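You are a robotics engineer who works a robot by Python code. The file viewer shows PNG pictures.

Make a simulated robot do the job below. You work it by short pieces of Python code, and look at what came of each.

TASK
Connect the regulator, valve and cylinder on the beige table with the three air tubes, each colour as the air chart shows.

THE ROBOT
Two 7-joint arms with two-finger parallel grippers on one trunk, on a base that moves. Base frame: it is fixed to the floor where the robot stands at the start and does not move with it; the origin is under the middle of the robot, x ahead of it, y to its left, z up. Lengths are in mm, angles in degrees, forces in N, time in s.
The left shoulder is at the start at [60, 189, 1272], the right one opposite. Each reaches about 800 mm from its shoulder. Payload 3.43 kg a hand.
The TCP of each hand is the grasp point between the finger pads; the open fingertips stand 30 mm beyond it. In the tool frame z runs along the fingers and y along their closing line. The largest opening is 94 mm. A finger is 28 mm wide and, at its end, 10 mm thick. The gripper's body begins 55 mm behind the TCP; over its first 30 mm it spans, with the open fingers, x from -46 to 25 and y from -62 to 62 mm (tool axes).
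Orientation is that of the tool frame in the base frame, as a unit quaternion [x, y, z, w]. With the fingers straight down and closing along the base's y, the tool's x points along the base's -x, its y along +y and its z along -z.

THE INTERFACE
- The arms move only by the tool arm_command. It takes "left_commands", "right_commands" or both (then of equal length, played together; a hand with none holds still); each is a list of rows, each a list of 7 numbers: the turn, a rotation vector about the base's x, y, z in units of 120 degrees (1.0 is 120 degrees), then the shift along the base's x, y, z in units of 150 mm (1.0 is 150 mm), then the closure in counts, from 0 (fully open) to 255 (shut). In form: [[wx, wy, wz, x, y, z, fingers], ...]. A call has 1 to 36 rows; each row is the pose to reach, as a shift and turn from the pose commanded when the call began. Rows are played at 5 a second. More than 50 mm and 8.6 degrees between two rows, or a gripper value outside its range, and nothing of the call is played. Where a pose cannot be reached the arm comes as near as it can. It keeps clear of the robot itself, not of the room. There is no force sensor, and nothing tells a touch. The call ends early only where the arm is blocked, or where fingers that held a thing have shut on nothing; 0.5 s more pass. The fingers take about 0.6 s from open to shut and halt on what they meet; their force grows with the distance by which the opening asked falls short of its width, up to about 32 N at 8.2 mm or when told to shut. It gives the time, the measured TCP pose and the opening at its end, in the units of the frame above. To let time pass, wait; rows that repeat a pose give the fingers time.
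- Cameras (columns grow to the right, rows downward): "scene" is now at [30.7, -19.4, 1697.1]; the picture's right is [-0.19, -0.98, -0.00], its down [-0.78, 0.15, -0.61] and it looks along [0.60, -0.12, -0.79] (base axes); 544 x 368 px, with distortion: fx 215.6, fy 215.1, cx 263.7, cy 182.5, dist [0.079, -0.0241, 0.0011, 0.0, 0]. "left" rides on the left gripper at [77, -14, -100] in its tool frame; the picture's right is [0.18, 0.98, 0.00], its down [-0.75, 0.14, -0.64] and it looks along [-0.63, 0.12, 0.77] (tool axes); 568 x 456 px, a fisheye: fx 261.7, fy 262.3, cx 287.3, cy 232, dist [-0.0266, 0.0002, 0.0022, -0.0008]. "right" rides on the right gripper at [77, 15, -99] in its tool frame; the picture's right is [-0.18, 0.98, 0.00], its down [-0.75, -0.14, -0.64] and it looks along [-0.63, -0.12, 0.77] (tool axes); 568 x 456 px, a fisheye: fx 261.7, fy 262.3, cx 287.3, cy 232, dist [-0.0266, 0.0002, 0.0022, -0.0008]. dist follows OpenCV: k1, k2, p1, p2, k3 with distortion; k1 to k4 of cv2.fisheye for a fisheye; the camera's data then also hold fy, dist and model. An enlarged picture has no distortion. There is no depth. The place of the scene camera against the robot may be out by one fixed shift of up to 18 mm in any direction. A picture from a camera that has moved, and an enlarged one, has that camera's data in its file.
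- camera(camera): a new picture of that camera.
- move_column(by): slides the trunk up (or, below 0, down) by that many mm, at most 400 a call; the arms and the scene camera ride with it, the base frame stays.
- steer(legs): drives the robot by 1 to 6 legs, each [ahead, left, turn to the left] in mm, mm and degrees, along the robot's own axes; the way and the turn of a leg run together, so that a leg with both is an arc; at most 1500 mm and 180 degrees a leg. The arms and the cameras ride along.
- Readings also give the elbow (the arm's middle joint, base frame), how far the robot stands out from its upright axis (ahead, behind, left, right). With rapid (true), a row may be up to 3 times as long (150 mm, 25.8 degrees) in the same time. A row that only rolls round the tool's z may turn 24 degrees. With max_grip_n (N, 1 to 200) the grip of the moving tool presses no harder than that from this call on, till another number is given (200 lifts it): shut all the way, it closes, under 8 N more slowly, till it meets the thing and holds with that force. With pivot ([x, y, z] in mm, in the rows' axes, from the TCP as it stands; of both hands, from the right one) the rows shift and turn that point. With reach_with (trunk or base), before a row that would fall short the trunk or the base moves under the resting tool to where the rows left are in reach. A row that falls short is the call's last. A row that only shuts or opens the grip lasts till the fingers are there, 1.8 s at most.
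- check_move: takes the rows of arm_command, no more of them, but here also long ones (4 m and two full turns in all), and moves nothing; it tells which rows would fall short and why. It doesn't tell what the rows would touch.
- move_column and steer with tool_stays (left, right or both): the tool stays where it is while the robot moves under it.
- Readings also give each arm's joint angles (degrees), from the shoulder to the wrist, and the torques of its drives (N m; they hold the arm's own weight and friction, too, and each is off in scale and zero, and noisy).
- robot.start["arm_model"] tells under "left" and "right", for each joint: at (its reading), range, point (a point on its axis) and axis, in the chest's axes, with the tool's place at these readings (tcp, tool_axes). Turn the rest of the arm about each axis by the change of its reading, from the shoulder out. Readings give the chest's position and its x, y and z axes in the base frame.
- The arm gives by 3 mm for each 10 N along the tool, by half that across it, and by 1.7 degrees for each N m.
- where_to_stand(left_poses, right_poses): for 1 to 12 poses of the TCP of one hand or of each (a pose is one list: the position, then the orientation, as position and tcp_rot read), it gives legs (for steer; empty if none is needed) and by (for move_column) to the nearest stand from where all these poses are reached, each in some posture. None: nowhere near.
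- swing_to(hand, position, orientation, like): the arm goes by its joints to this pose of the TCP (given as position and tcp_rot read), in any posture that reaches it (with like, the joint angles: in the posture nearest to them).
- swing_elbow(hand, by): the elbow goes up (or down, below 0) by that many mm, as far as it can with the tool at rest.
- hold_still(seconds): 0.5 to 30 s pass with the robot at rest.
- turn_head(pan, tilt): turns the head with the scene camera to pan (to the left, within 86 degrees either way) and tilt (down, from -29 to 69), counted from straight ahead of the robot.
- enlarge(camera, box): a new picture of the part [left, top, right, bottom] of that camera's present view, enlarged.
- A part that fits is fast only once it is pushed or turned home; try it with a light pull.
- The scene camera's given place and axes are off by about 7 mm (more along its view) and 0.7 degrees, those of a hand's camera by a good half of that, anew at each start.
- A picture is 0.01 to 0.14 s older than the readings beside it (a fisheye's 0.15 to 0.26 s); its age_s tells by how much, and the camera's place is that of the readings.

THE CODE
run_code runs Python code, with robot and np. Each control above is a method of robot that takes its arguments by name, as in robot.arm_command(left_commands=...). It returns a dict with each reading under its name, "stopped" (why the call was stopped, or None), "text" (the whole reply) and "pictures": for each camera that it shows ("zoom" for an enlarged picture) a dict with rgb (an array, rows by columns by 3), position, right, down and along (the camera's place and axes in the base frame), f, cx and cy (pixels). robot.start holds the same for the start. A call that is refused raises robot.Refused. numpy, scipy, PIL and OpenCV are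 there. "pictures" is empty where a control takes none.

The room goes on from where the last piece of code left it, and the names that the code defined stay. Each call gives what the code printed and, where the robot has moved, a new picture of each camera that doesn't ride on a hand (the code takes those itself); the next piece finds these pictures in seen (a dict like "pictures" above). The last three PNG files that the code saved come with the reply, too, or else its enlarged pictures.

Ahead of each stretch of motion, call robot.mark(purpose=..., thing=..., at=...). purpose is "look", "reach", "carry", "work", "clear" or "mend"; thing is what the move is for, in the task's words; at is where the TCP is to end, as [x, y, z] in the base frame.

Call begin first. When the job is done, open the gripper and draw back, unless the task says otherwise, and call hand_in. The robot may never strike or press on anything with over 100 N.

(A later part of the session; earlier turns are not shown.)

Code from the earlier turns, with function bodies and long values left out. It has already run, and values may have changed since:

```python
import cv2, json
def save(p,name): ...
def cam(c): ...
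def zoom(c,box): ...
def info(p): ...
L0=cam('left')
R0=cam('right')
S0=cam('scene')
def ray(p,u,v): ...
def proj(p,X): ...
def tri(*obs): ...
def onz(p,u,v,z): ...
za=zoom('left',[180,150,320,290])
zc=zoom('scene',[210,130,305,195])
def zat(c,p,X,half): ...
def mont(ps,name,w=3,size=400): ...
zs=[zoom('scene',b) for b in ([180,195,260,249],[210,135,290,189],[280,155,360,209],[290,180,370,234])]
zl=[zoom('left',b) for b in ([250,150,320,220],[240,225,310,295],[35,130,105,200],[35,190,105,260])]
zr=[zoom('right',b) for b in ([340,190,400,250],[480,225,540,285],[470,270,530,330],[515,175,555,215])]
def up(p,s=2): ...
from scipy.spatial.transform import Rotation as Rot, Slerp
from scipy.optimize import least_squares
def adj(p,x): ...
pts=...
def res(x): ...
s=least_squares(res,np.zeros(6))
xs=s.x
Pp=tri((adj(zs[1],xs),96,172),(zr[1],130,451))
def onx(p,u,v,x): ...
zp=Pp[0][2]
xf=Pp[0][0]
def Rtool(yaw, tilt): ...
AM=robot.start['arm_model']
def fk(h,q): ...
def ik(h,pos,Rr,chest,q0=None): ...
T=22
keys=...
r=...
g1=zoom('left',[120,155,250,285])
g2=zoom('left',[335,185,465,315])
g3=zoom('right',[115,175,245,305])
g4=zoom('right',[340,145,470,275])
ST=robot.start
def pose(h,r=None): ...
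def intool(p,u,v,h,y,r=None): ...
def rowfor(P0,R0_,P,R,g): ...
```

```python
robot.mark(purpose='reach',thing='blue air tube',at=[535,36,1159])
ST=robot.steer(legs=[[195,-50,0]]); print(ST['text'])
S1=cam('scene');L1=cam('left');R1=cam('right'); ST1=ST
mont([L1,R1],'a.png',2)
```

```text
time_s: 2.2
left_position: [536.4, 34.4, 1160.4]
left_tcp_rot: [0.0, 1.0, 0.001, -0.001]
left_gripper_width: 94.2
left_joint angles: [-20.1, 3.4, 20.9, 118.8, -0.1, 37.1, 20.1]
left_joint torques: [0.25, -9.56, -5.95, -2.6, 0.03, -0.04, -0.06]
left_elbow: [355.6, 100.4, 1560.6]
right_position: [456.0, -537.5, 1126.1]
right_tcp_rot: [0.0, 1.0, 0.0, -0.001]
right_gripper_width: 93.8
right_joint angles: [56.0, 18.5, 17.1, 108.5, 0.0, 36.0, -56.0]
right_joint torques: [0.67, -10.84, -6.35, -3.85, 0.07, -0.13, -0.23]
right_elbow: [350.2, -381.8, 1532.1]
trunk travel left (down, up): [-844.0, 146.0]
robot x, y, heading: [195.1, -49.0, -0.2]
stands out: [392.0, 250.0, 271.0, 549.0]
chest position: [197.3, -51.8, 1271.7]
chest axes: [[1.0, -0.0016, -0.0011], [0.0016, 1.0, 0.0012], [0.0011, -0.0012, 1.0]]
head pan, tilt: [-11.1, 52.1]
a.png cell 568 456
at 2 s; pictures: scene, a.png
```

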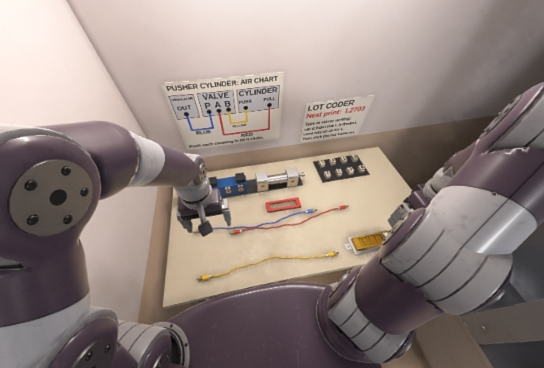

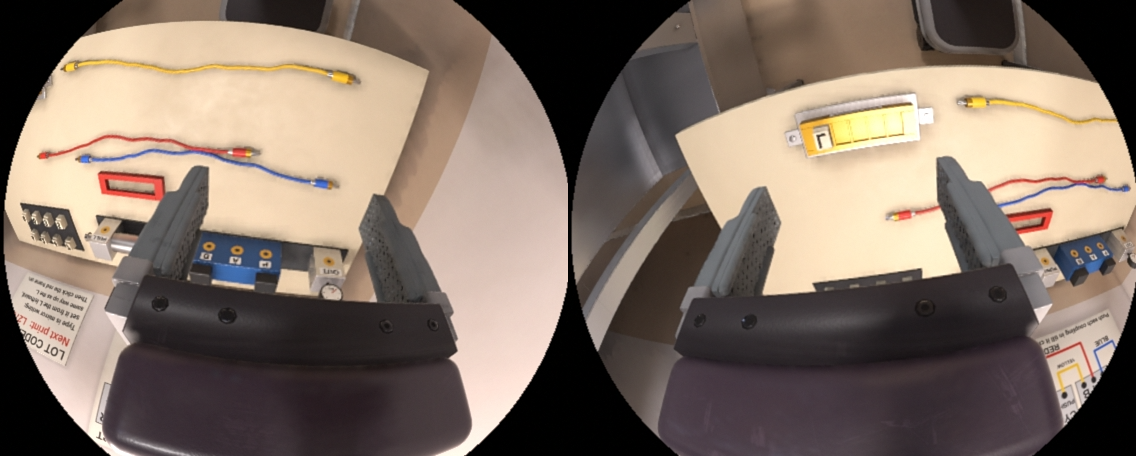

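```python
W={'OUT':[812,174,904.5],'P':[812,48,904.5],'A':[812,-7,904.5],'B':[813,-62,904.5],'PUSH':[814,-164,904.5],'PULL':[815,-305,904.5],
'BL':[660,119,870],'BR':[665,-344,870],'RL':[626,-22,870],'RR':[660,-487,870],'YL':[478,102.7,870],'YR':[473,-361,870]}
W={k:np.array(v,float) for k,v in W.items()}
def virt(p,X,half,n=300,upv=None):
    o=np.array(p['position']); a=np.array(X)-o; D=np.linalg.norm(a); a/=D
    upv=np.array([0.7,0,0.7]) if upv is None else np.array(upv,float)
    r=np.cross(a,upv); r/=np.linalg.norm(r); d=np.cross(a,r)
    f=n/2*D/half; c=(n-1)/2
    uu,vv=np.meshgrid(np.arange(n),np.arange(n))
    dirs=((uu-c)/f)[...,None]*r+((vv-c)/f)[...,None]*d+a
    m=proj(p,o+dirs.reshape(-1,3)*100).reshape(n,n,2).astype(np.float32)
    return dict(rgb=cv2.remap(p['rgb'],m[...,0],m[...,1],cv2.INTER_LINEAR),position=o,right=r,down=d,along=a,f=f,cx=c,cy=c)
def view(c,full,X,half=40,n=300,upv=None):
    X=np.array(X,float); a=X-full['position']; a/=np.linalg.norm(a)
    if a@full['along']<0.42: return None
    v=virt(full,X,half,n,upv)
    cs=np.array([v['position']+ray(v,u,w)[1]*100 for u in (0,n) for w in (0,n)])
    m=proj(full,cs); H,Wd=full['rgb'].shape[:2]
    u0,v0=proj(full,X)[0]
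    if not(3<u0<Wd-3 and 3<v0<H-3): return None
    b=[max(0,m[:,0].min()),max(0,m[:,1].min()),min(Wd,m[:,0].max()+1),min(H,m[:,1].max()+1)]
    try: z=zoom(c,b)
    except robot.Refused as e: print('refused',e); return None
    return virt(z,X,half,n,upv)
def det_port(v,rmm=12):
    hsv=cv2.cvtColor(v['rgb'],cv2.COLOR_RGB2HSV).astype(int)
    m=((hsv[...,0]>10)&(hsv[...,0]<28)&(hsv[...,1]>125)&(hsv[...,2]>60)).astype(np.uint8)
    cs,_=cv2.findContours(m,cv2.RETR_EXTERNAL,cv2.CHAIN_APPROX_NONE)
    best=None
    for c in cs:
        if len(c)<60: continue
        e=cv2.fitEllipse(c); A=cv2.contourArea(c); q=A/(np.pi*e[1][0]*e[1][1]/4)
        dd=np.hypot(e[0][0]-v['cx'],e[0][1]-v['cy'])
        if abs(q-1)<0.02 and (best is None or dd<best[0]): best=(dd,e)
    return None if best is None else best[1]
def colmask(rgb,k):
    hsv=cv2.cvtColor(rgb,cv2.COLOR_RGB2HSV).astype(int);h,s,vv=hsv[...,0],hsv[...,1],hsv[...,2]
    if k=='B': return ((h>100)&(h<125)&(s>70)).astype(np.uint8)
    if k=='R': return (((h<7)|(h>172))&(s>120)&(vv>70)).astype(np.uint8)
    return ((h>13)&(h<32)&(s>140)&(vv>70)).astype(np.uint8)
def det_body(v,k,D):
    # centroid of the whole barrel (colour + brass)
    m=colmask(v['rgb'],k)|colmask(v['rgb'],'Y'); s=v['f']/D
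    m=cv2.morphologyEx(m,cv2.MORPH_CLOSE,np.ones((5,5),np.uint8))
    kk=int(10*s)|1; ke=cv2.getStructuringElement(cv2.MORPH_ELLIPSE,(kk,kk))
    o=cv2.morphologyEx(m,cv2.MORPH_OPEN,ke)
    n,lab,st,ce=cv2.connectedComponentsWithStats(o)
    if n<2: return None
    i=1+np.argmin(np.hypot(*(ce[1:]-v['cx']).T))
    k2=int(5*s)|1
    mm=cv2.dilate((lab==i).astype(np.uint8),cv2.getStructuringElement(cv2.MORPH_ELLIPSE,(k2,k2)))&m
    hull=cv2.convexHull(cv2.findNonZero(mm)); M=cv2.moments(hull)
    return (M['m10']/M['m00'],M['m01']/M['m00']),hull
OBS=[]
def observe(tag,cams,names,half=40,fn='a.png',w=6):
    ims=[]
    for c in cams:
        full=cam(c)
        for k in names:
            v=view(c,full,W[k],half)
            if v is None: continue
            im=v['rgb'].copy(); D=np.linalg.norm(W[k]-v['position']); ob=None
            if k in ('OUT','P','A','B','PUSH','PULL'):
                e=det_port(v)
                if e: cv2.ellipse(im,e,(0,255,0),1); ob=dict(uv=e[0],e=e)
            else:
                e=det_body(v,k[0],D)
                if e: cv2.polylines(im,[e[1]],True,(0,255,0),1); ob=dict(uv=e[0],hull=e[1])
            if ob: ob.update(tag=tag,cam=c,name=k,v=v,full={a:b for a,b in full.items() if a!='rgb'},ok=True); OBS.append(ob)
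            cv2.putText(im,f"{c[0]} {k} {len(OBS)-1 if ob else ''}",(3,18),0,0.6,(255,0,255),2); ims.append(im)
    mont(ims,fn,min(w,len(ims)))
observe('s1',['left','right','scene'],list(W))
```

```text
a.png cell 300 300
at 2 s; pictures: a.png
```

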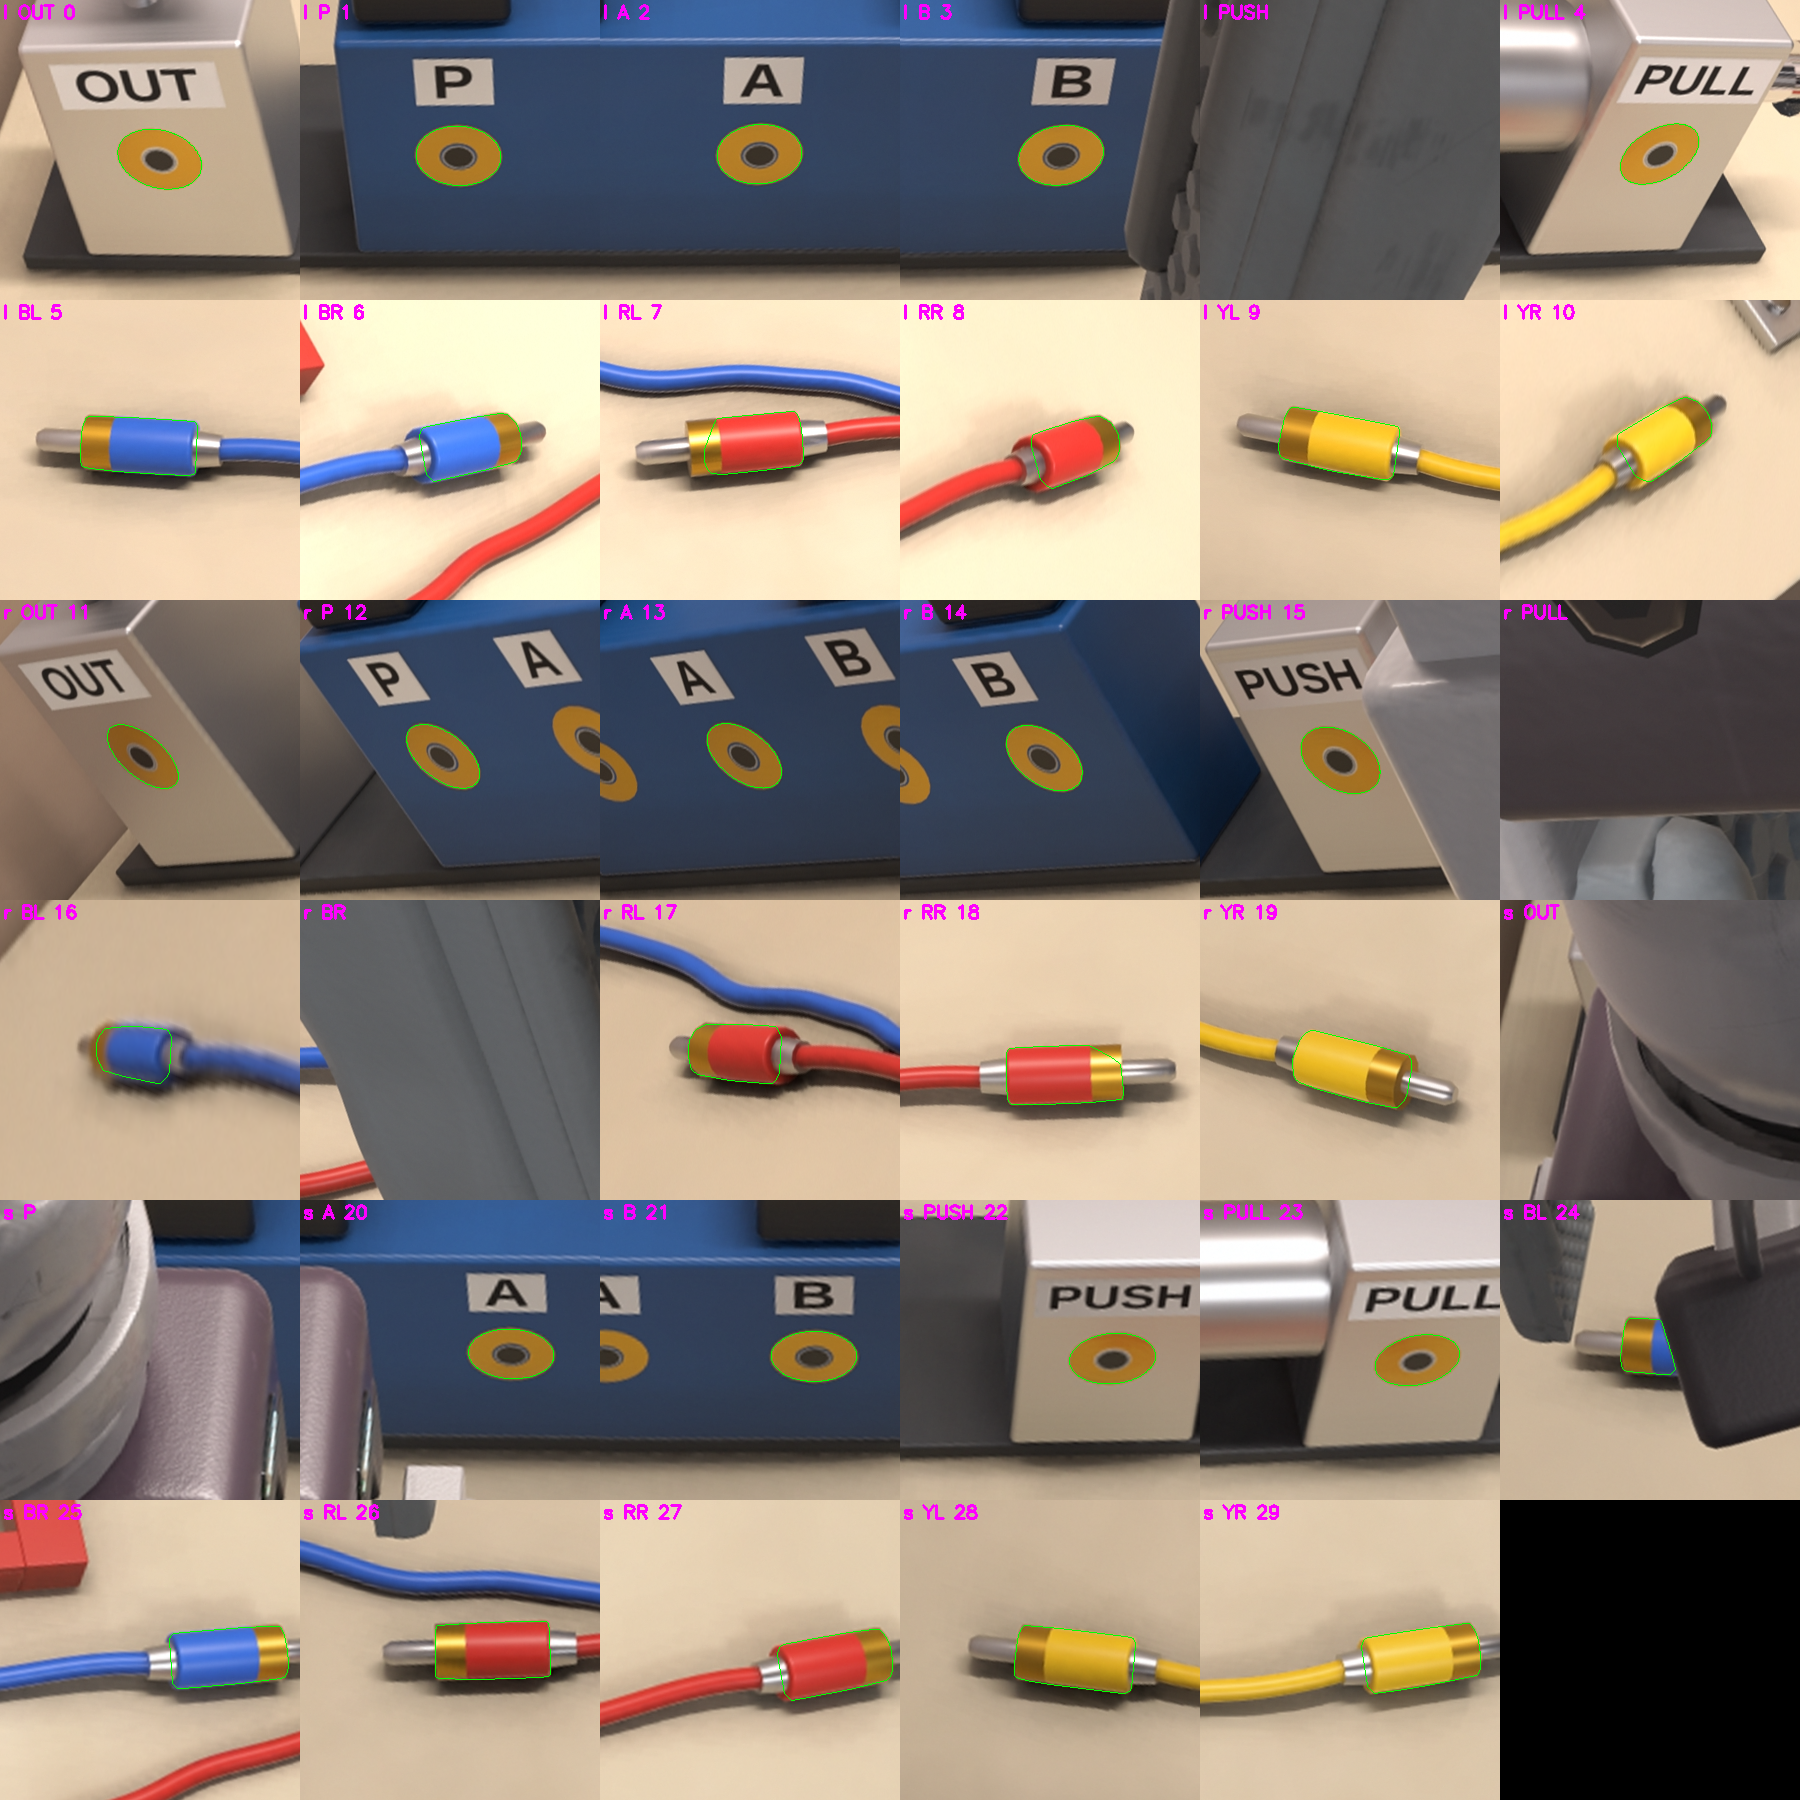

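```python
for i in (7,16,17,24,8,10,6): OBS[i]['sig']=2.0
OBS[24]['ok']=False; OBS[7]['uv']=(145,144)
def addfrom(tag,c,full,z,k,sig=None):
    v=virt(z,W[k],40); D=np.linalg.norm(W[k]-v['position'])
    e=det_port(v) if k in PORTS else det_body(v,k[0],D)
    if e: OBS.append(dict(uv=e[0],tag=tag,cam=c,name=k,v=v,full=full,ok=True,**({'sig':sig} if sig else {}),**({'e':e} if k in PORTS else {})))
    else: print('none',k)
PORTS=['OUT','P','A','B','PUSH','PULL']
for z,k,s in [(zl[0],'YL',None),(zl[1],'BL',None),(zl[2],'YR',2),(zl[3],'RR',2),(zl[3],'BR',2),(za,'RL',1.5)]: addfrom('s0','left',L0,z,k,s)
for z,k,s in [(zr[1],'P',None),(zr[1],'OUT',None),(zr[1],'BL',2),(zr[1],'RL',2),(zr[3],'YL',2)]: addfrom('s0','right',R0,z,k,s)
for z,k,s in [(zc,'P',None),(zc,'A',None),(zc,'B',None),(zc,'PUSH',None),(zc,'PULL',None),(zc,'RL',None),(zs[2],'BR',None),(zs[2],'RR',None),(zs[3],'YR',None),(zs[0],'YL',None)]: addfrom('s0','scene',S0,z,k,s)
CAL={c:np.zeros(6) for c in ('left','right','scene')}
def fix(v,full,x):
    M=np.array([full['right'],full['down'],full['along']]).T
    return adj(v,np.r_[M@x[:3],M@x[3:]])
# fingertip corners: (cam, zoom, full, state, half gap, uv, sx, sy)
FING=[('left',g1,L0,robot.start,47,(415,104),1,-1),('left',g1,L0,robot.start,47,(419,247),-1,-1),('left',g2,L0,robot.start,47,(136,80),1,1),('left',g2,L0,robot.start,47,(80,197),-1,1),
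('right',g3,R0,robot.start,47,(393,88),1,-1),('right',g3,R0,robot.start,47,(457,216),-1,-1),('right',g4,R0,robot.start,47,(104,129),1,1),('right',g4,R0,robot.start,47,(99,277),-1,1)]
def bundle(verbose=True):
    global CAL,FP
    names=list(W); cams=['left','right','scene']; obs=[o for o in OBS if o['ok']]
    vs=sorted({(o['tag'],o['cam']) for o in obs})
    x0=np.r_[np.concatenate([CAL[c] for c in cams]),[14,0,30,11.5],np.concatenate([W[k] for k in names]),np.zeros(6*len(vs))]
    def un(x): return {c:x[6*i:6*i+6] for i,c in enumerate(cams)},x[18:22],{k:x[22+3*i:25+3*i] for i,k in enumerate(names)},{k:x[22+3*len(names)+6*i:][:6] for i,k in enumerate(vs)}
    def f(x):
        C,fp,P,V=un(x); r=[]
        for o in obs:
            v=fix(o['v'],o['full'],C[o['cam']]+V[(o['tag'],o['cam'])]); X=P[o['name']]; D=np.linalg.norm(X-v['position'])
            sg=o.get('sig',0.2 if o['name'] in PORTS else 0.6)
            r+=list((proj(v,X)[0]-o['uv'])*D/v['f']/sg)
        for o in obs:
            if 'e' in o:
                v=fix(o['v'],o['full'],C[o['cam']]); D=np.linalg.norm(P[o['name']]-v['position']); r.append((max(o['e'][1])/2*D/v['f']-fp[3])/0.15)
        for c,z,full,st,hg,uv,sx,sy in FING:
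            Pp,R=pose(c,st); X=Pp+R.apply([sx*fp[0],sy*(hg+fp[1]),fp[2]]); v=fix(z,full,C[c]); D=(X-v['position'])@v['along']
            r+=list((proj(v,X)[0]-uv)*D/v['f']/0.4)
        r+=[(fp[0]-14)/0.5,fp[1]/1.0,(fp[2]-30)/0.7]
        for c in cams: r+=list(C[c][:3]/(10 if c=='scene' else 3))+list(C[c][3:]/(0.6 if c=='scene' else 0.3))
        for k in vs: r+=list(V[k][:3]/0.7)+list(V[k][3:]/0.08)
        pp=np.array([P[k] for k in PORTS]); r+=list((pp[:,2]-pp[:,2].mean())/0.1)
        co=np.polyfit(pp[:,1],pp[:,0],1); r+=list((pp[:,0]-np.polyval(co,pp[:,1]))/0.1)
        cz=np.array([P[k][2] for k in names if k not in PORTS]); r+=list((cz-cz.mean())/0.2)
        return np.array(r)
    s=least_squares(f,x0,loss='soft_l1',f_scale=2); C,FP,P,V=un(s.x); CAL=C; W.update(P)
    sd=np.sqrt(np.diag(np.linalg.inv(s.jac.T@s.jac))); Cs,_,Ps,_=un(sd)
    if verbose:
        for c in cams: print(c,C[c].round(2),Cs[c].round(2))
        print('finger',FP,'rms',np.sqrt((s.fun**2).mean()))
        for k in names: print(k,P[k].round(1),Ps[k].round(1))
        for i,o in enumerate(obs):
            if np.abs(s.fun[2*i:2*i+2]).max()>2.5: print('big',o['tag'],o['cam'],o['name'],s.fun[2*i:2*i+2])
        for k in vs[-6:]: print(k,V[k].round(2))
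bundle()
```

```text
left [-3.21 -3.48 -1.82 -0.15  0.19  0.24] [0.42 0.73 2.02 0.19 0.13 0.1 ]
right [-0.1   0.1   4.35 -0.05  0.18 -0.18] [0.31 0.72 1.97 0.17 0.09 0.1 ]
scene [-6.44  1.95  9.32 -0.2  -0.4  -0.15] [3.28 3.55 2.13 0.22 0.2  0.12]
finger [13.788  1.276 29.783 11.218] rms 0.5248191513528618
OUT [805.2 168.4 905.7] [2.2 1.3 2.3]
P [805.6  43.6 905.7] [2.1 1.  2.3]
A [805.7 -11.2 905.7] [2.  1.  2.3]
B [805.9 -66.2 905.7] [2.  0.9 2.3]
PUSH [ 806.2 -166.1  905.7] [1.9 0.9 2.3]
PULL [ 806.6 -305.9  905.7] [1.9 0.9 2.3]
BL [658.  120.7 870.2] [2.  1.2 2.3]
BR [ 660.  -347.7  870.2] [1.9 1.  2.3]
RL [624.  -22.6 870.2] [1.9 0.9 2.3]
RR [ 652.2 -490.7  870.2] [1.9 0.9 2.3]
YL [475.9 104.5 870.2] [1.6 0.9 2.3]
YR [ 469.6 -365.   870.2] [1.5 0.8 2.3]
big s0 scene BR [ 2.579 -0.322]
('s0', 'left') [-0.12  0.11 -0.03 -0.01 -0.02 -0.  ]
('s0', 'right') [ 0.07  0.03  0.07 -0.    0.   -0.01]
('s0', 'scene') [-0.09 -0.09 -0.25 -0.01  0.01 -0.01]
('s1', 'left') [ 0.15 -0.16 -0.16  0.    0.04  0.02]
('s1', 'right') [-0.15  0.02 -0.09  0.    0.    0.03]
('s1', 'scene') [ 0.04  0.08  0.41  0.01 -0.02  0.01]
at 2 s; pictures: none, as the robot has not moved
```

```python
from scipy.interpolate import PchipInterpolator, CubicSpline
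T=20
GR={'left':0,'right':0}
def cnt(w): return float(np.clip(255*(1-w/94),0,255))
def curve(h,wps,r=0.5):
    # dense path from the present pose through corner-rounded waypoints (pos, Rot, grip)
    P0,R0_=pose(h)
    K=[np.r_[0,0,0,0,0,0,GR[h]]]+[np.r_[(R*R0_.inv()).as_rotvec(degrees=True),np.array(P,float)-P0,g] for P,R,g in wps]
    K=np.array(K); out=[K[0]]; t=np.linspace(0,1,30)[1:,None]
    for i in range(1,len(K)-1):
        a=K[i]+(K[i-1]-K[i])*r; b=K[i]+(K[i+1]-K[i])*r
        out+=list(out[-1]+(a-out[-1])*t); out+=list((1-t)**2*a+2*t*(1-t)*K[i]+t*t*b)
    out+=list(out[-1]+(K[-1]-out[-1])*t); out=np.array(out); d=np.diff(out,axis=0)
    s=np.r_[0,np.cumsum(np.maximum(np.linalg.norm(d[:,:3],axis=1)*4.5,np.linalg.norm(d[:,3:6],axis=1))+1e-6)]
    return s,out
def plan(step=34,n=None,**hands):
    cs={h:curve(h,w) for h,w in hands.items()}
    if n is None: n=int(max(3,np.ceil(max(c[0][-1] for c in cs.values())*1.34/step)))
    tt=np.linspace(0,1,201); vv=np.minimum(1,np.minimum(tt,1-tt)/0.25); ss=np.r_[0,np.cumsum((vv[1:]+vv[:-1])/2)]; ss/=ss[-1]
    e=np.interp(np.arange(1,n+1)/n,tt,ss); kw={}
    for h,(s,o) in cs.items():
        rows=np.stack([np.interp(e*s[-1],s,o[:,j]) for j in range(7)],1)/[120,120,120,150,150,150,1]
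        kw[h+'_commands']=rows.tolist()
    return kw
def show(hs=('left','right')):
    for h in hs:
        P,R=pose(h); e=(R*Rtool(0,0).inv()).as_euler('ZYX',degrees=True)
        print(h,P,'yaw,tilt,roll',(e*[1,-1,1]).round(2),'w',ST[h+'_gripper_width'],'q',ST[h+'_joint angles'],'tq',ST[h+'_joint torques'])
def play(kw,**o):
    global ST
    ST=robot.arm_command(**kw,**o)
    for h in GR:
        if h+'_commands' in kw: GR[h]=kw[h+'_commands'][-1][6]
    print('t',ST['time_s'],'stopped',ST['stopped'],'chest',ST['chest position']); show([h for h in GR if h+'_commands' in kw])
    if ST['stopped']: print(ST['text'])
def go(step=34,n=None,**hands):
    kw=plan(step,n,**hands); c=robot.check_move(**kw)['text']
    if 'every row' not in c: print(c); return False
    play(kw); return not ST['stopped']
def grasp_pose(C,yaw):
    u=np.array([np.cos(np.radians(yaw)),np.sin(np.radians(yaw)),0]); R=Rtool(yaw,T)
    return C-1.5*u+[0,0,-1.7]-R.apply([0,0,30]),R
o=OBS[25]; v=fix(o['v'],o['full'],CAL['scene']); a=onz(v,149,166,870.2); b=onz(v,287,151,870.2); yBR=np.degrees(np.arctan2(*(b-a)[[1,0]]))
o=OBS[5]; v=fix(o['v'],o['full'],CAL['left']); a=onz(v,221,149,870.2); b=onz(v,37,140,870.2); yBL=np.degrees(np.arctan2(*(b-a)[[1,0]])); print(yBL,yBR,np.linalg.norm(b-a))
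pl,Rl=grasp_pose(W['BL'],yBL); pr,Rr=grasp_pose(W['BR'],yBR)
robot.mark(purpose='reach',thing='both couplings of the blue air tube',at=pl.round().tolist())
go(left=[(pl+[0,0,110],Rl,cnt(40)),(pl+[0,0,35],Rl,cnt(32))],right=[(pr+[0,0,110],Rr,cnt(40)),(pr+[0,0,35],Rr,cnt(32))])
L2=cam('left');R2=cam('right');ST2=ST; mont([L2,R2],'b.png',2)
observe('s2',['left','right'],list(W))
```

```text
91.01697803071916 -88.50825956462728 50.707987536481866
t 7.2 stopped None chest [198.5, -51.4, 1272.3]
left [657.1 110.3 930.7] yaw,tilt,roll [90.7  19.87  0.21] w 32.4 q [-13.5, 46.8, 37.3, 73.8, -37.0, 33.0, 137.7] tq [-0.14, -17.61, -7.09, -1.8, -0.2, 0.25, -0.06]
right [ 657.7 -336.   933.6] yaw,tilt,roll [-88.45  20.19   0.05] w 32.5 q [3.5, 38.0, 53.1, 64.5, -43.7, 29.8, 124.3] tq [0.18, -13.45, -7.34, -3.24, -0.1, 0.15, -0.22]
b.png cell 568 456
a.png cell 300 300
at 7 s; pictures: scene, b.png, a.png
```

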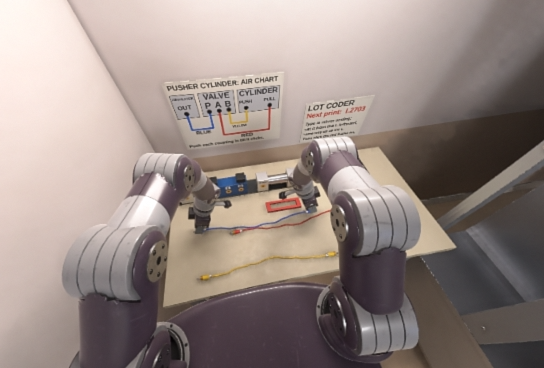

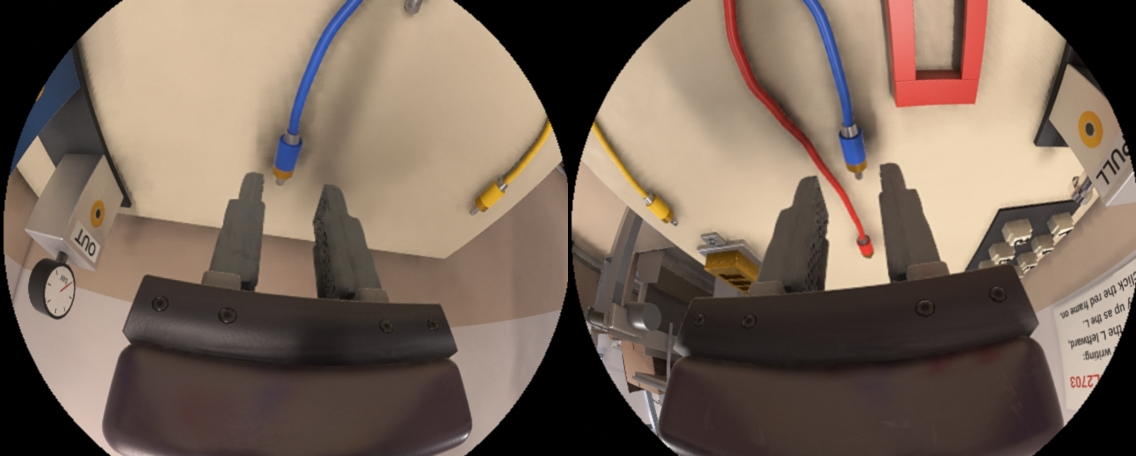

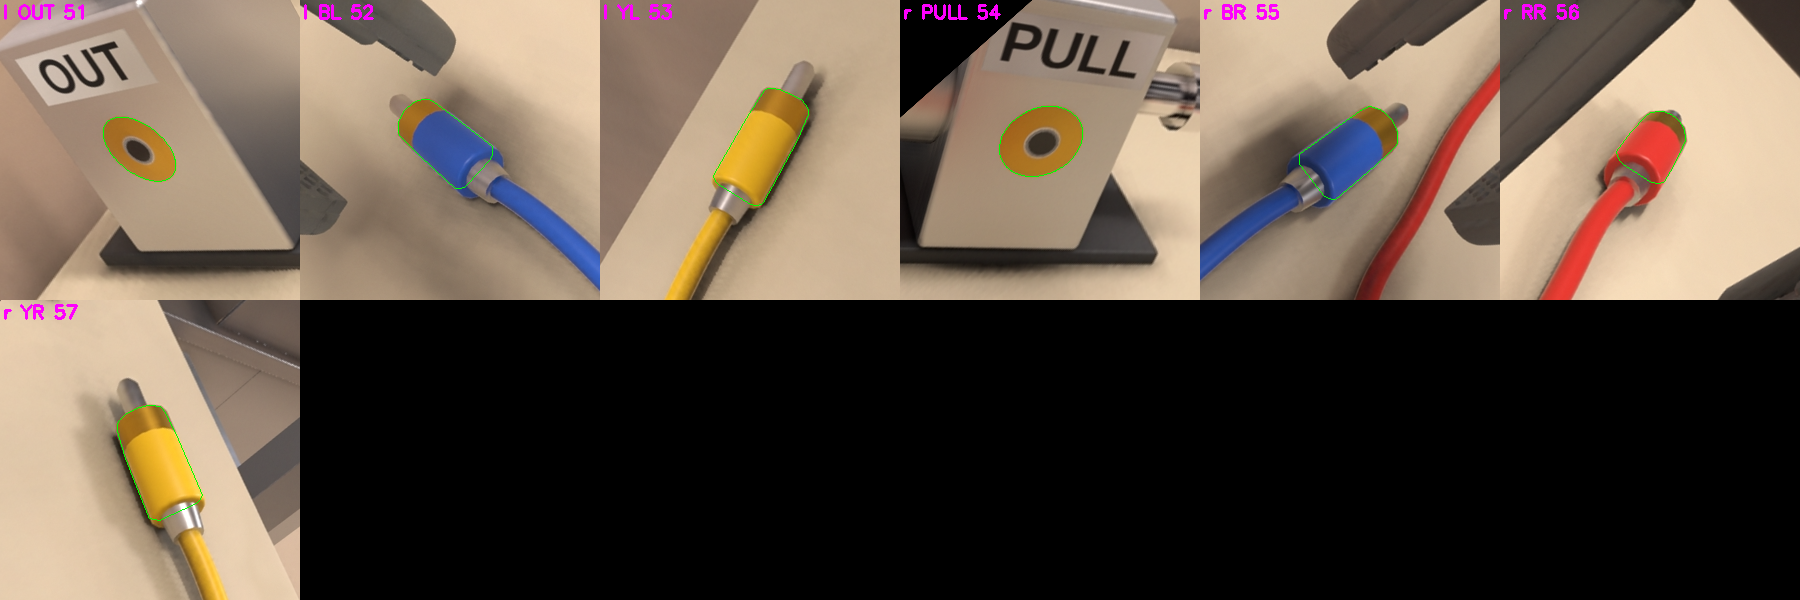

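```python
from scipy.ndimage import map_coordinates, gaussian_filter
def uvec(yaw,pitch=0):
    y,p=np.radians([yaw,pitch]); return np.array([np.cos(y)*np.cos(p),np.sin(y)*np.cos(p),np.sin(p)])
DIM=dict(r=8.0,h=15.0,b=7.0,rn=3.2,ln=28.0)
def edges(C,u,o):
    # outline points and tangents of a coupling seen from o
    w=o-C; sa=w@u; e1=w-sa*u; dp=np.linalg.norm(e1); e1/=dp; e2=np.cross(u,e1); P=[];Tn=[]
    r,h,b,rn,ln=[DIM[k] for k in ('r','h','b','rn','ln')]
    def pt(s,rr,a): return C+s*u+rr*(np.cos(a)*e1+np.sin(a)*e2)
    a0=np.arccos(r/dp)
    for sg in (1,-1):
        for s in np.linspace(-h+2,h-1.5,12): P.append(pt(s,r,sg*a0));Tn.append(u)
        for s in np.linspace(ln-6,ln-2.5,4): P.append(pt(s,rn,sg*np.arccos(rn/dp)));Tn.append(u)
    for s,off in ((b,0),(h,0),(-h,np.pi if sa<-h else 0)):
        for a in np.linspace(-1.3,1.3,12) if s>0 else np.r_[np.linspace(-1.4,-0.9,4),np.linspace(0.9,1.4,4)]:
            P.append(pt(s,r,a+off));Tn.append(-np.sin(a+off)*e1+np.cos(a+off)*e2)
    return np.array(P),np.array(Tn)
def fitc(vs,C,yaw,pitch=0,sig=(5,5,0.01,5,0.01),vis=None,srch=(2.5,1.5,1,0.7)):
    x0=np.r_[C,yaw,pitch].astype(float); x=x0.copy()
    labs=[gaussian_filter(cv2.cvtColor(v['rgb'],cv2.COLOR_RGB2LAB).astype(float)*[0.35,1,1],(0.8,0.8,0)) for v in vs]
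    for rad in srch:
        data=[]
        for v,lab in zip(vs,labs):
            P,Tn=edges(x[:3],uvec(*x[3:]),v['position']); s=v['f']/np.linalg.norm(x[:3]-v['position'])
            a=proj(v,P); t=proj(v,P+0.1*Tn)-a; t/=np.linalg.norm(t,axis=1)[:,None]; nn=np.c_[-t[:,1],t[:,0]]
            k=np.arange(-rad*s,rad*s,0.25); Q=a[:,None]+nn[:,None]*k[None,:,None]
            val=np.stack([map_coordinates(lab[...,c],[Q[...,1],Q[...,0]],order=3,mode='nearest') for c in range(3)],-1)
            g=np.linalg.norm(np.gradient(val,axis=1),axis=-1)*4; j=g.argmax(1); wt=np.clip(g.max(1)/6,0,1)
            if vis: wt=wt*vis(v,P)
            data.append((v,a+nn*k[j][:,None],nn,wt/s/0.3))
        def f(x):
            r=[((proj(v,edges(x[:3],uvec(*x[3:]),v['position'])[0])-q)*nn).sum(1)*wt for v,q,nn,wt in data]
            return np.r_[np.concatenate(r),(x-x0)/np.array(sig)]
        x=least_squares(f,x,loss='cauchy',f_scale=max(1,rad*1.5)).x
    return x
def draw(v,x):
    im=v['rgb'].copy(); u=uvec(*x[3:]); P,_=edges(x[:3],u,v['position'])
    for q in proj(v,P): cv2.circle(im,(int(round(q[0])),int(round(q[1]))),1,(0,255,0),-1)
    q=proj(v,x[:3]+DIM['ln']*u)[0]; cv2.drawMarker(im,(int(round(q[0])),int(round(q[1]))),(255,0,255),cv2.MARKER_CROSS,7,1)
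    return im
YAW=dict(BL=91,BR=-88.5,RL=90,RR=-88,YL=90,YR=-90)
def refit(sel,fn='a.png'):
    ims=[];ys={}
    for i,o in enumerate(OBS):
        if o['name'] in PORTS or not o['ok'] or not sel(o): continue
        v=fix(o['v'],o['full'],CAL[o['cam']]); k=o['name']
        x=fitc([v],W[k],YAW[k]); o['uv']=proj(v,x[:3])[0]; o['sig']=0.3; o['yaw']=x[3]; ys.setdefault(k,[]).append(round(x[3],1)); ims.append(draw(v,x))
    print(ys); mont(ims,fn,min(7,len(ims)))
    for k in ys: YAW[k]=float(np.median(ys[k]))
refit(lambda o:True); bundle()
```

```text
{'BL': [np.float64(91.0), np.float64(87.4), np.float64(91.1), np.float64(87.0), np.float64(94.7)], 'BR': [np.float64(-88.5), np.float64(-91.1), np.float64(-88.0), np.float64(-88.6), np.float64(-90.0)], 'RL': [np.float64(94.3), np.float64(90.1), np.float64(94.1), np.float64(94.6), np.float64(92.2), np.float64(93.5)], 'RR': [np.float64(-83.0), np.float64(-87.1), np.float64(-88.5), np.float64(-88.0), np.float64(-86.1), np.float64(-84.5)], 'YL': [np.float64(89.8), np.float64(88.6), np.float64(89.9), np.float64(86.6), np.float64(88.4), np.float64(110.0)], 'YR': [np.float64(-88.9), np.float64(-91.6), np.float64(-91.9), np.float64(-87.4), np.float64(-91.6), np.float64(-89.8)]}
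a.png cell 300 300
left [-3.24 -3.75 -1.79 -0.22  0.19  0.24] [0.33 0.53 0.73 0.1  0.09 0.07]
right [ 0.05 -0.41  5.02 -0.11  0.16 -0.04] [0.29 0.54 0.76 0.08 0.07 0.07]
scene [-6.66  6.11  9.66  0.06 -0.38 -0.04] [2.03 1.94 1.16 0.12 0.13 0.08]
finger [13.803  1.209 29.984 11.232] rms 1.0250469344004312
OUT [806.6 168.3 905.9] [0.8 0.7 0.9]
P [806.7  43.4 905.8] [0.7 0.6 0.9]
A [806.7 -11.6 905.9] [0.7 0.5 0.9]
B [806.8 -66.5 905.8] [0.7 0.5 0.9]
PUSH [ 806.8 -166.4  905.8] [0.7 0.5 0.9]
PULL [ 807.  -306.3  905.9] [0.7 0.5 0.9]
BL [660.7 120.5 867.5] [0.6 0.6 0.9]
BR [ 661.6 -348.6  867.6] [0.7 0.5 0.9]
RL [626.8 -22.  867.7] [0.6 0.4 0.9]
RR [ 653.6 -490.6  867.8] [0.7 0.6 0.9]
YL [477.5 104.5 867.8] [0.5 0.5 0.9]
YR [ 470.8 -364.2  867.7] [0.6 0.5 0.9]
big s0 left RR [-12.535   1.073]
('s0', 'scene') [-0.07  0.12 -0.01 -0.01 -0.   -0.02]
('s1', 'left') [ 0.01  0.11 -0.09 -0.02  0.01  0.07]
('s1', 'right') [ 0.35 -0.46 -0.21  0.05 -0.01  0.08]
('s1', 'scene') [ 0.02 -0.11  0.17  0.01 -0.    0.02]
('s2', 'left') [ 0.43  0.7   0.03 -0.02 -0.01 -0.1 ]
('s2', 'right') [ 1.34 -0.33  0.43 -0.05  0.08  0.01]
at 7 s; pictures: none, as the robot has not moved
```

View /workdir/runs/start0/a.png

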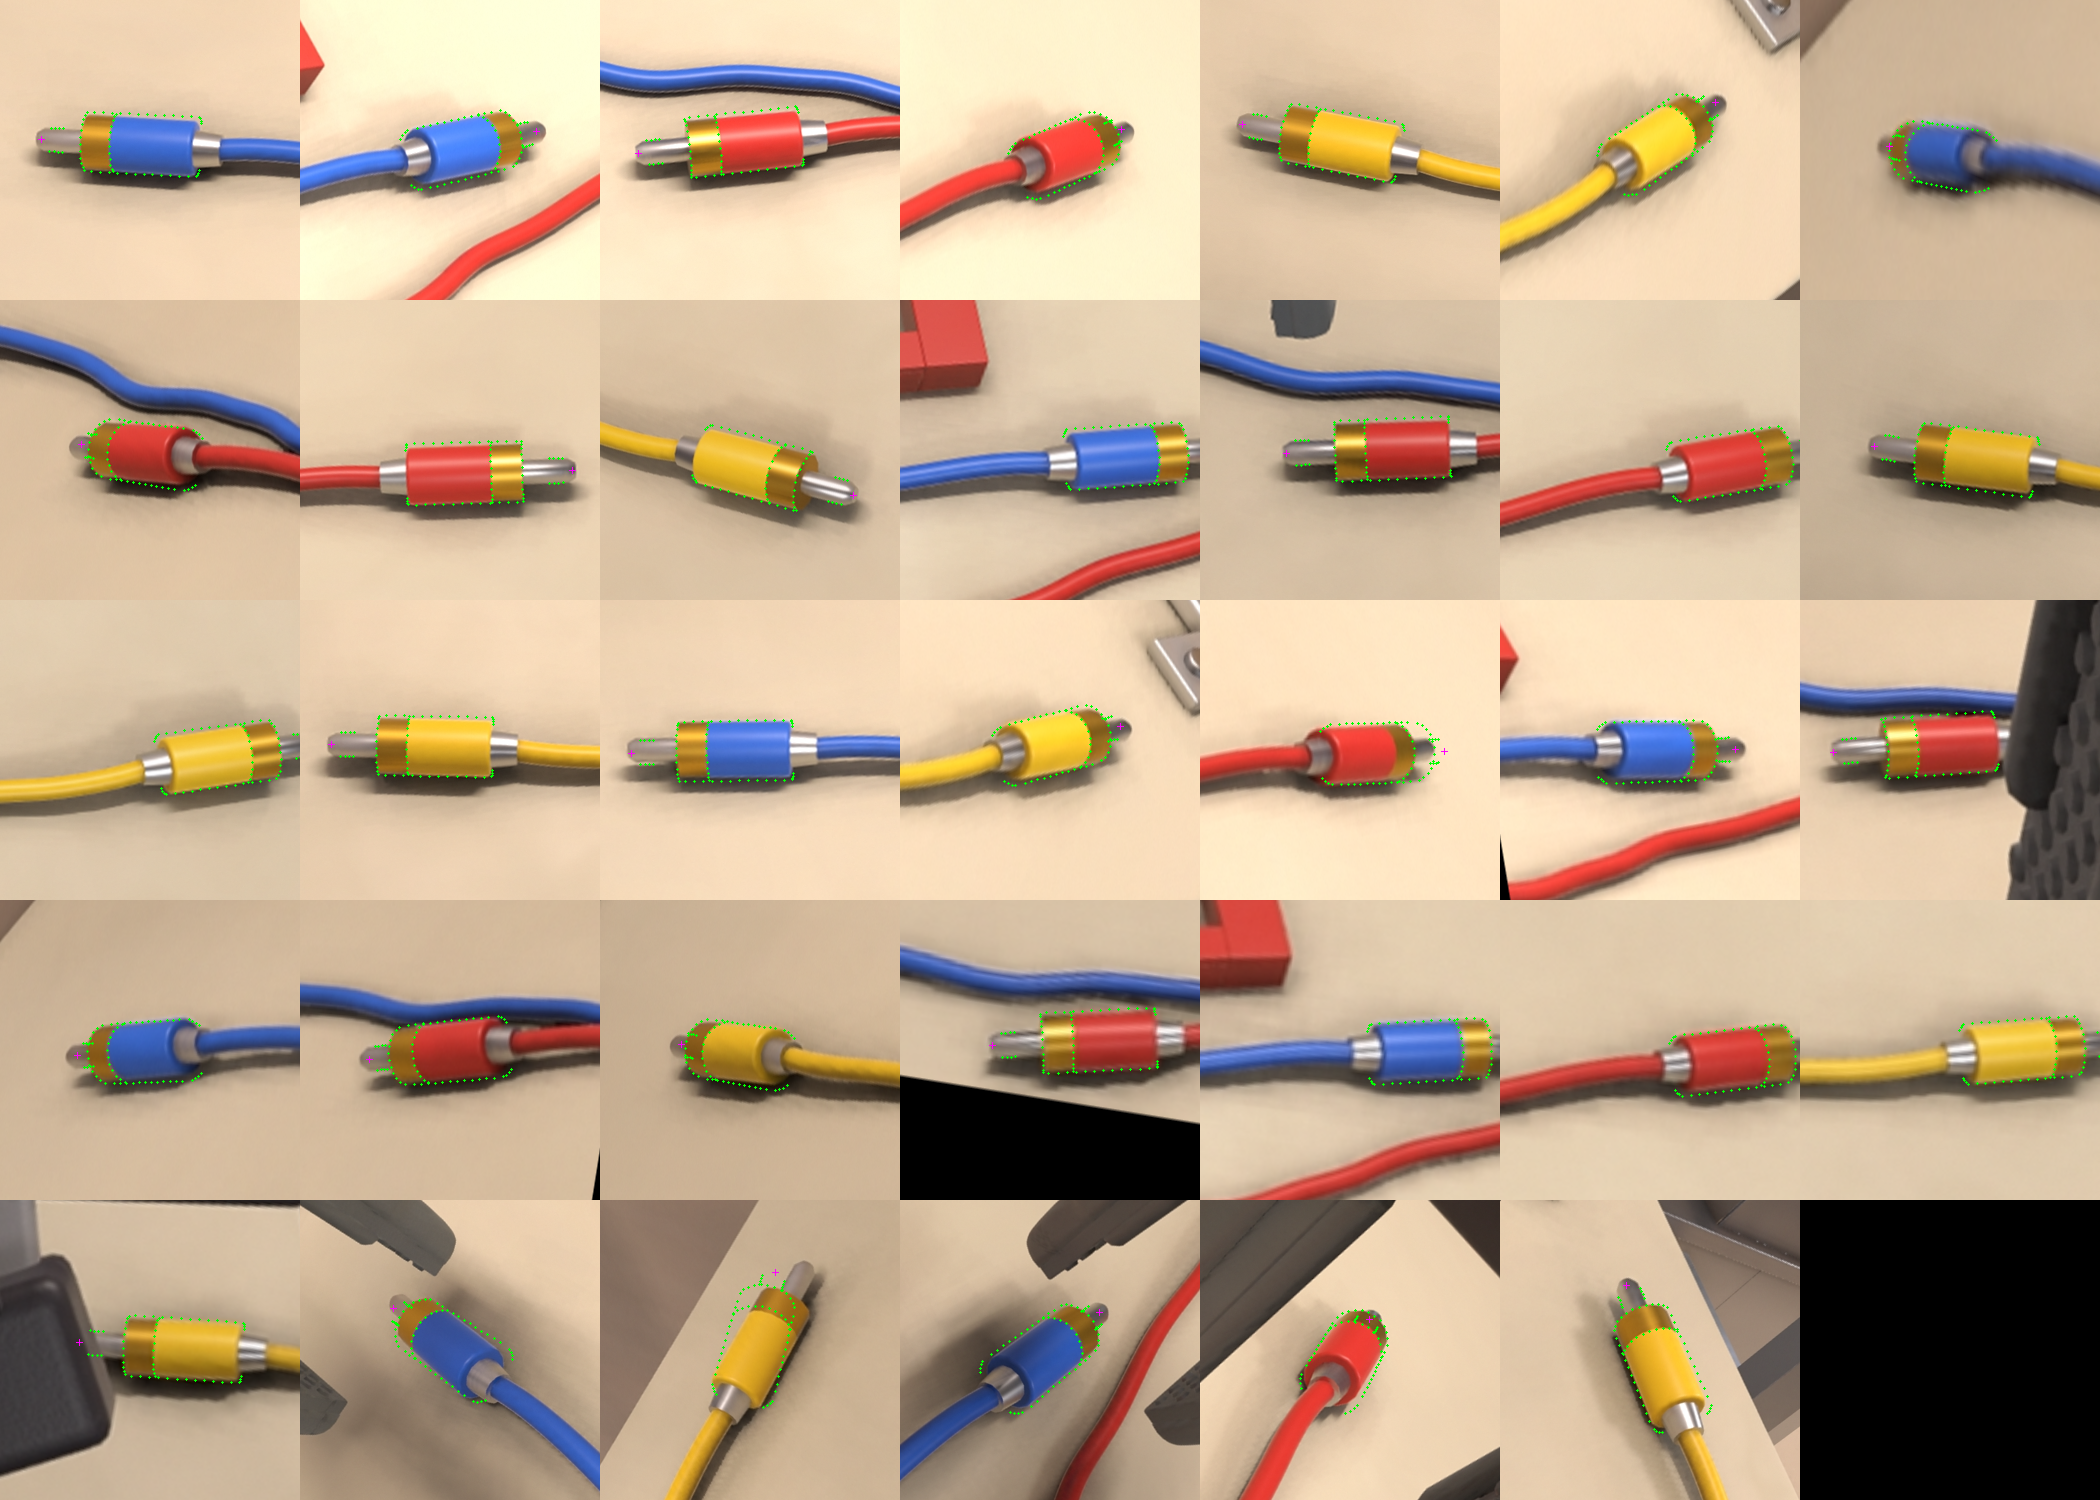

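```python
DIM.update(r=7.5,rn=3.0,ln=29.0)
YAW=dict(BL=91,BR=-88.5,RL=93,RR=-87,YL=89,YR=-90)
refit(lambda o:True); bundle()
for k in ['BL','BR','RL','RR','YL','YR']:
    vs=[]
    for o in OBS:
        if o['name']==k and o['ok']:
            v=fix(o['v'],o['full'],CAL[o['cam']]); d=o['uv']-proj(v,W[k])[0]; v['cx']+=d[0]; v['cy']+=d[1]; vs.append(v)
    print(k,fitc(vs,W[k],YAW[k],sig=(5,5,5,5,5),srch=(1,0.7,0.7)))
def cview(c,X,half=40,n=400,upv=None):
    full=cam(c); ff=fix(full,full,CAL[c]); 
    o,d=ray(full,*proj(ff,X)[0]); v=view(c,full,o+d*np.linalg.norm(X-ff['position']),half,n,upv)
    return None if v is None else fix(v,full,CAL[c])
def foot(v,C,yaw,w,z):
    im=v['rgb'].copy(); u=uvec(yaw); s=np.cross([0,0,1],u)
    for sg in (1,-1):
        Q=[np.r_[(C+a*u+sg*b*s)[:2],z] for a,b in [(-16,w/2),(13,w/2),(13,w/2+11),(-16,w/2+11)]]
        cv2.polylines(im,[proj(v,Q).round().astype(np.int32)],True,(0,255,255),1)
    return im
ims=[]
for h,k in (('left','BL'),('right','BR')):
    v=cview(h,W[k],45,500,[0,0,1]); x=fitc([v],W[k],YAW[k]); print(x); v['rgb']=draw(v,x); ims.append(foot(v,x[:3],YAW[k],32,W[k][2]-4))
mont(ims,'b.png',2)
```

```text
{'BL': [np.float64(90.2), np.float64(89.4), np.float64(90.1), np.float64(89.1), np.float64(90.4)], 'BR': [np.float64(-89.3), np.float64(-90.4), np.float64(-88.9), np.float64(-89.8), np.float64(-90.1)], 'RL': [np.float64(93.3), np.float64(92.5), np.float64(93.3), np.float64(94.8), np.float64(92.8), np.float64(93.4)], 'RR': [np.float64(-86.1), np.float64(-86.4), np.float64(-87.7), np.float64(-86.0), np.float64(-87.3), np.float64(-86.6)], 'YL': [np.float64(89.4), np.float64(89.2), np.float64(89.2), np.float64(88.7), np.float64(89.1), np.float64(89.6)], 'YR': [np.float64(-90.5), np.float64(-91.1), np.float64(-91.4), np.float64(-90.3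), np.float64(-91.2), np.float64(-91.3)]}
a.png cell 300 300
left [-3.01 -3.52 -1.74 -0.17  0.13  0.31] [0.32 0.53 0.74 0.1  0.08 0.07]
right [ 0.06 -0.3   5.08 -0.09  0.15 -0.1 ] [0.29 0.54 0.76 0.08 0.07 0.07]
scene [-6.14  3.75  9.82 -0.08 -0.4  -0.06] [1.96 1.91 1.16 0.12 0.12 0.08]
finger [13.788  1.152 29.835 11.23 ] rms 0.5005495646755272
OUT [806.3 168.1 905.6] [0.8 0.7 0.9]
P [806.4  43.3 905.6] [0.7 0.6 0.9]
A [806.5 -11.6 905.6] [0.7 0.5 0.9]
B [806.5 -66.6 905.6] [0.7 0.5 0.9]
PUSH [ 806.6 -166.5  905.6] [0.7 0.5 0.9]
PULL [ 806.8 -306.2  905.6] [0.7 0.5 0.9]
BL [660.2 120.5 868. ] [0.7 0.5 0.9]
BR [ 661.2 -348.9  868. ] [0.6 0.5 0.9]
RL [626.2 -22.1 868. ] [0.6 0.4 0.9]
RR [ 653.5 -490.7  868. ] [0.7 0.6 0.9]
YL [477.4 104.6 867.9] [0.6 0.5 0.9]
YR [ 470.5 -364.7  868. ] [0.5 0.5 0.9]
('s0', 'scene') [-0.09  0.07 -0.15 -0.01  0.   -0.  ]
('s1', 'left') [-0.08  0.07  0.26 -0.01  0.04  0.02]
('s1', 'right') [ 0.13 -0.32 -0.09  0.04  0.01  0.07]
('s1', 'scene') [ 0.04 -0.07  0.32  0.01 -0.01  0.  ]
('s2', 'left') [ 0.86  0.92 -0.48 -0.03  0.04  0.02]
('s2', 'right') [ 1.1  -0.35  0.29 -0.01  0.03 -0.01]
BL [660.21  120.472 867.95   89.969   0.026]
BR [ 661.217 -348.871  868.074  -89.417   -0.749]
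RL [626.173 -22.097 867.96   93.27    0.167]
RR [ 653.45  -490.677  868.013  -86.046   -0.93 ]
YL [477.38  104.689 867.888  89.238   0.296]
YR [ 470.479 -364.615  868.     -90.913   -0.322]
[661.495 119.538 867.963  90.242  -0.   ]
[ 659.85  -349.034  868.049  -90.181   -0.   ]
b.png cell 500 500
at 7 s; pictures: b.png
```

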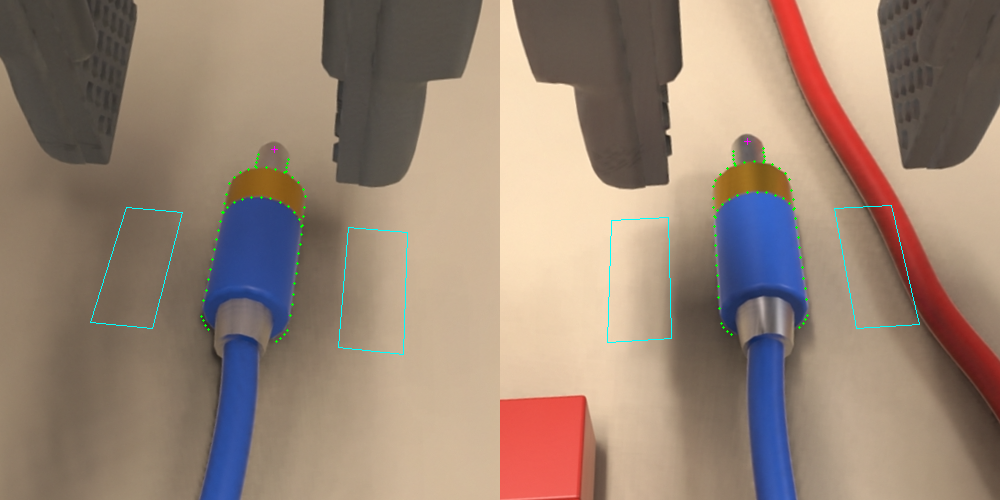

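```python
def grasp_pose(C,yaw):
    u=uvec(yaw); R=Rtool(yaw,T)
    return np.array(C)-2*u+[0,0,-1.2]-R.apply([0,0,30]),R
pl,Rl=grasp_pose([661.4,119.8,868],90.2); pr,Rr=grasp_pose([660.0,-349,868],-90)
print(pl,pr)
kw=plan(n=4,left=[(pl,Rl,cnt(26))],right=[(pr,Rr,cnt(25))])
for h in kw:
    for r in kw[h]: r[6]=kw[h][-1][6]
play(kw)
ims=[]
for h,k in (('left','BL'),('right','BR')):
    v=cview(h,W[k],35,500,[0,0,1]); x=fitc([v],W[k],YAW[k]); print(x); ims.append(draw(v,x))
for k in ('BL','BR'):
    v=cview('scene',W[k],45,500); ims.append(v)
mont(ims,'a.png',2)
```

```text
[661.443 107.539 894.991] [ 660.    -336.739  894.991]
t 8.4 stopped None chest [198.7, -51.3, 1272.3]
left [662.7 106.5 896.7] yaw,tilt,roll [90.54 20.36 -0.26] w 25.7 q [-14.1, 53.2, 37.5, 68.2, -39.3, 32.2, 140.2] tq [-0.14, -17.62, -7.03, -2.13, -0.14, 0.26, -0.08]
right [ 662.9 -336.1  895.4] yaw,tilt,roll [-90.42  19.87   0.07] w 25.5 q [3.6, 46.0, 52.7, 58.1, -44.2, 29.1, 126.8] tq [0.24, -14.64, -6.65, -2.69, -0.2, 0.06, -0.14]
[660.196 120.465 867.963  89.626  -0.   ]
[ 662.534 -347.05   868.049  -90.256   -0.   ]
a.png cell 500 500
at 8 s; pictures: scene, a.png
```

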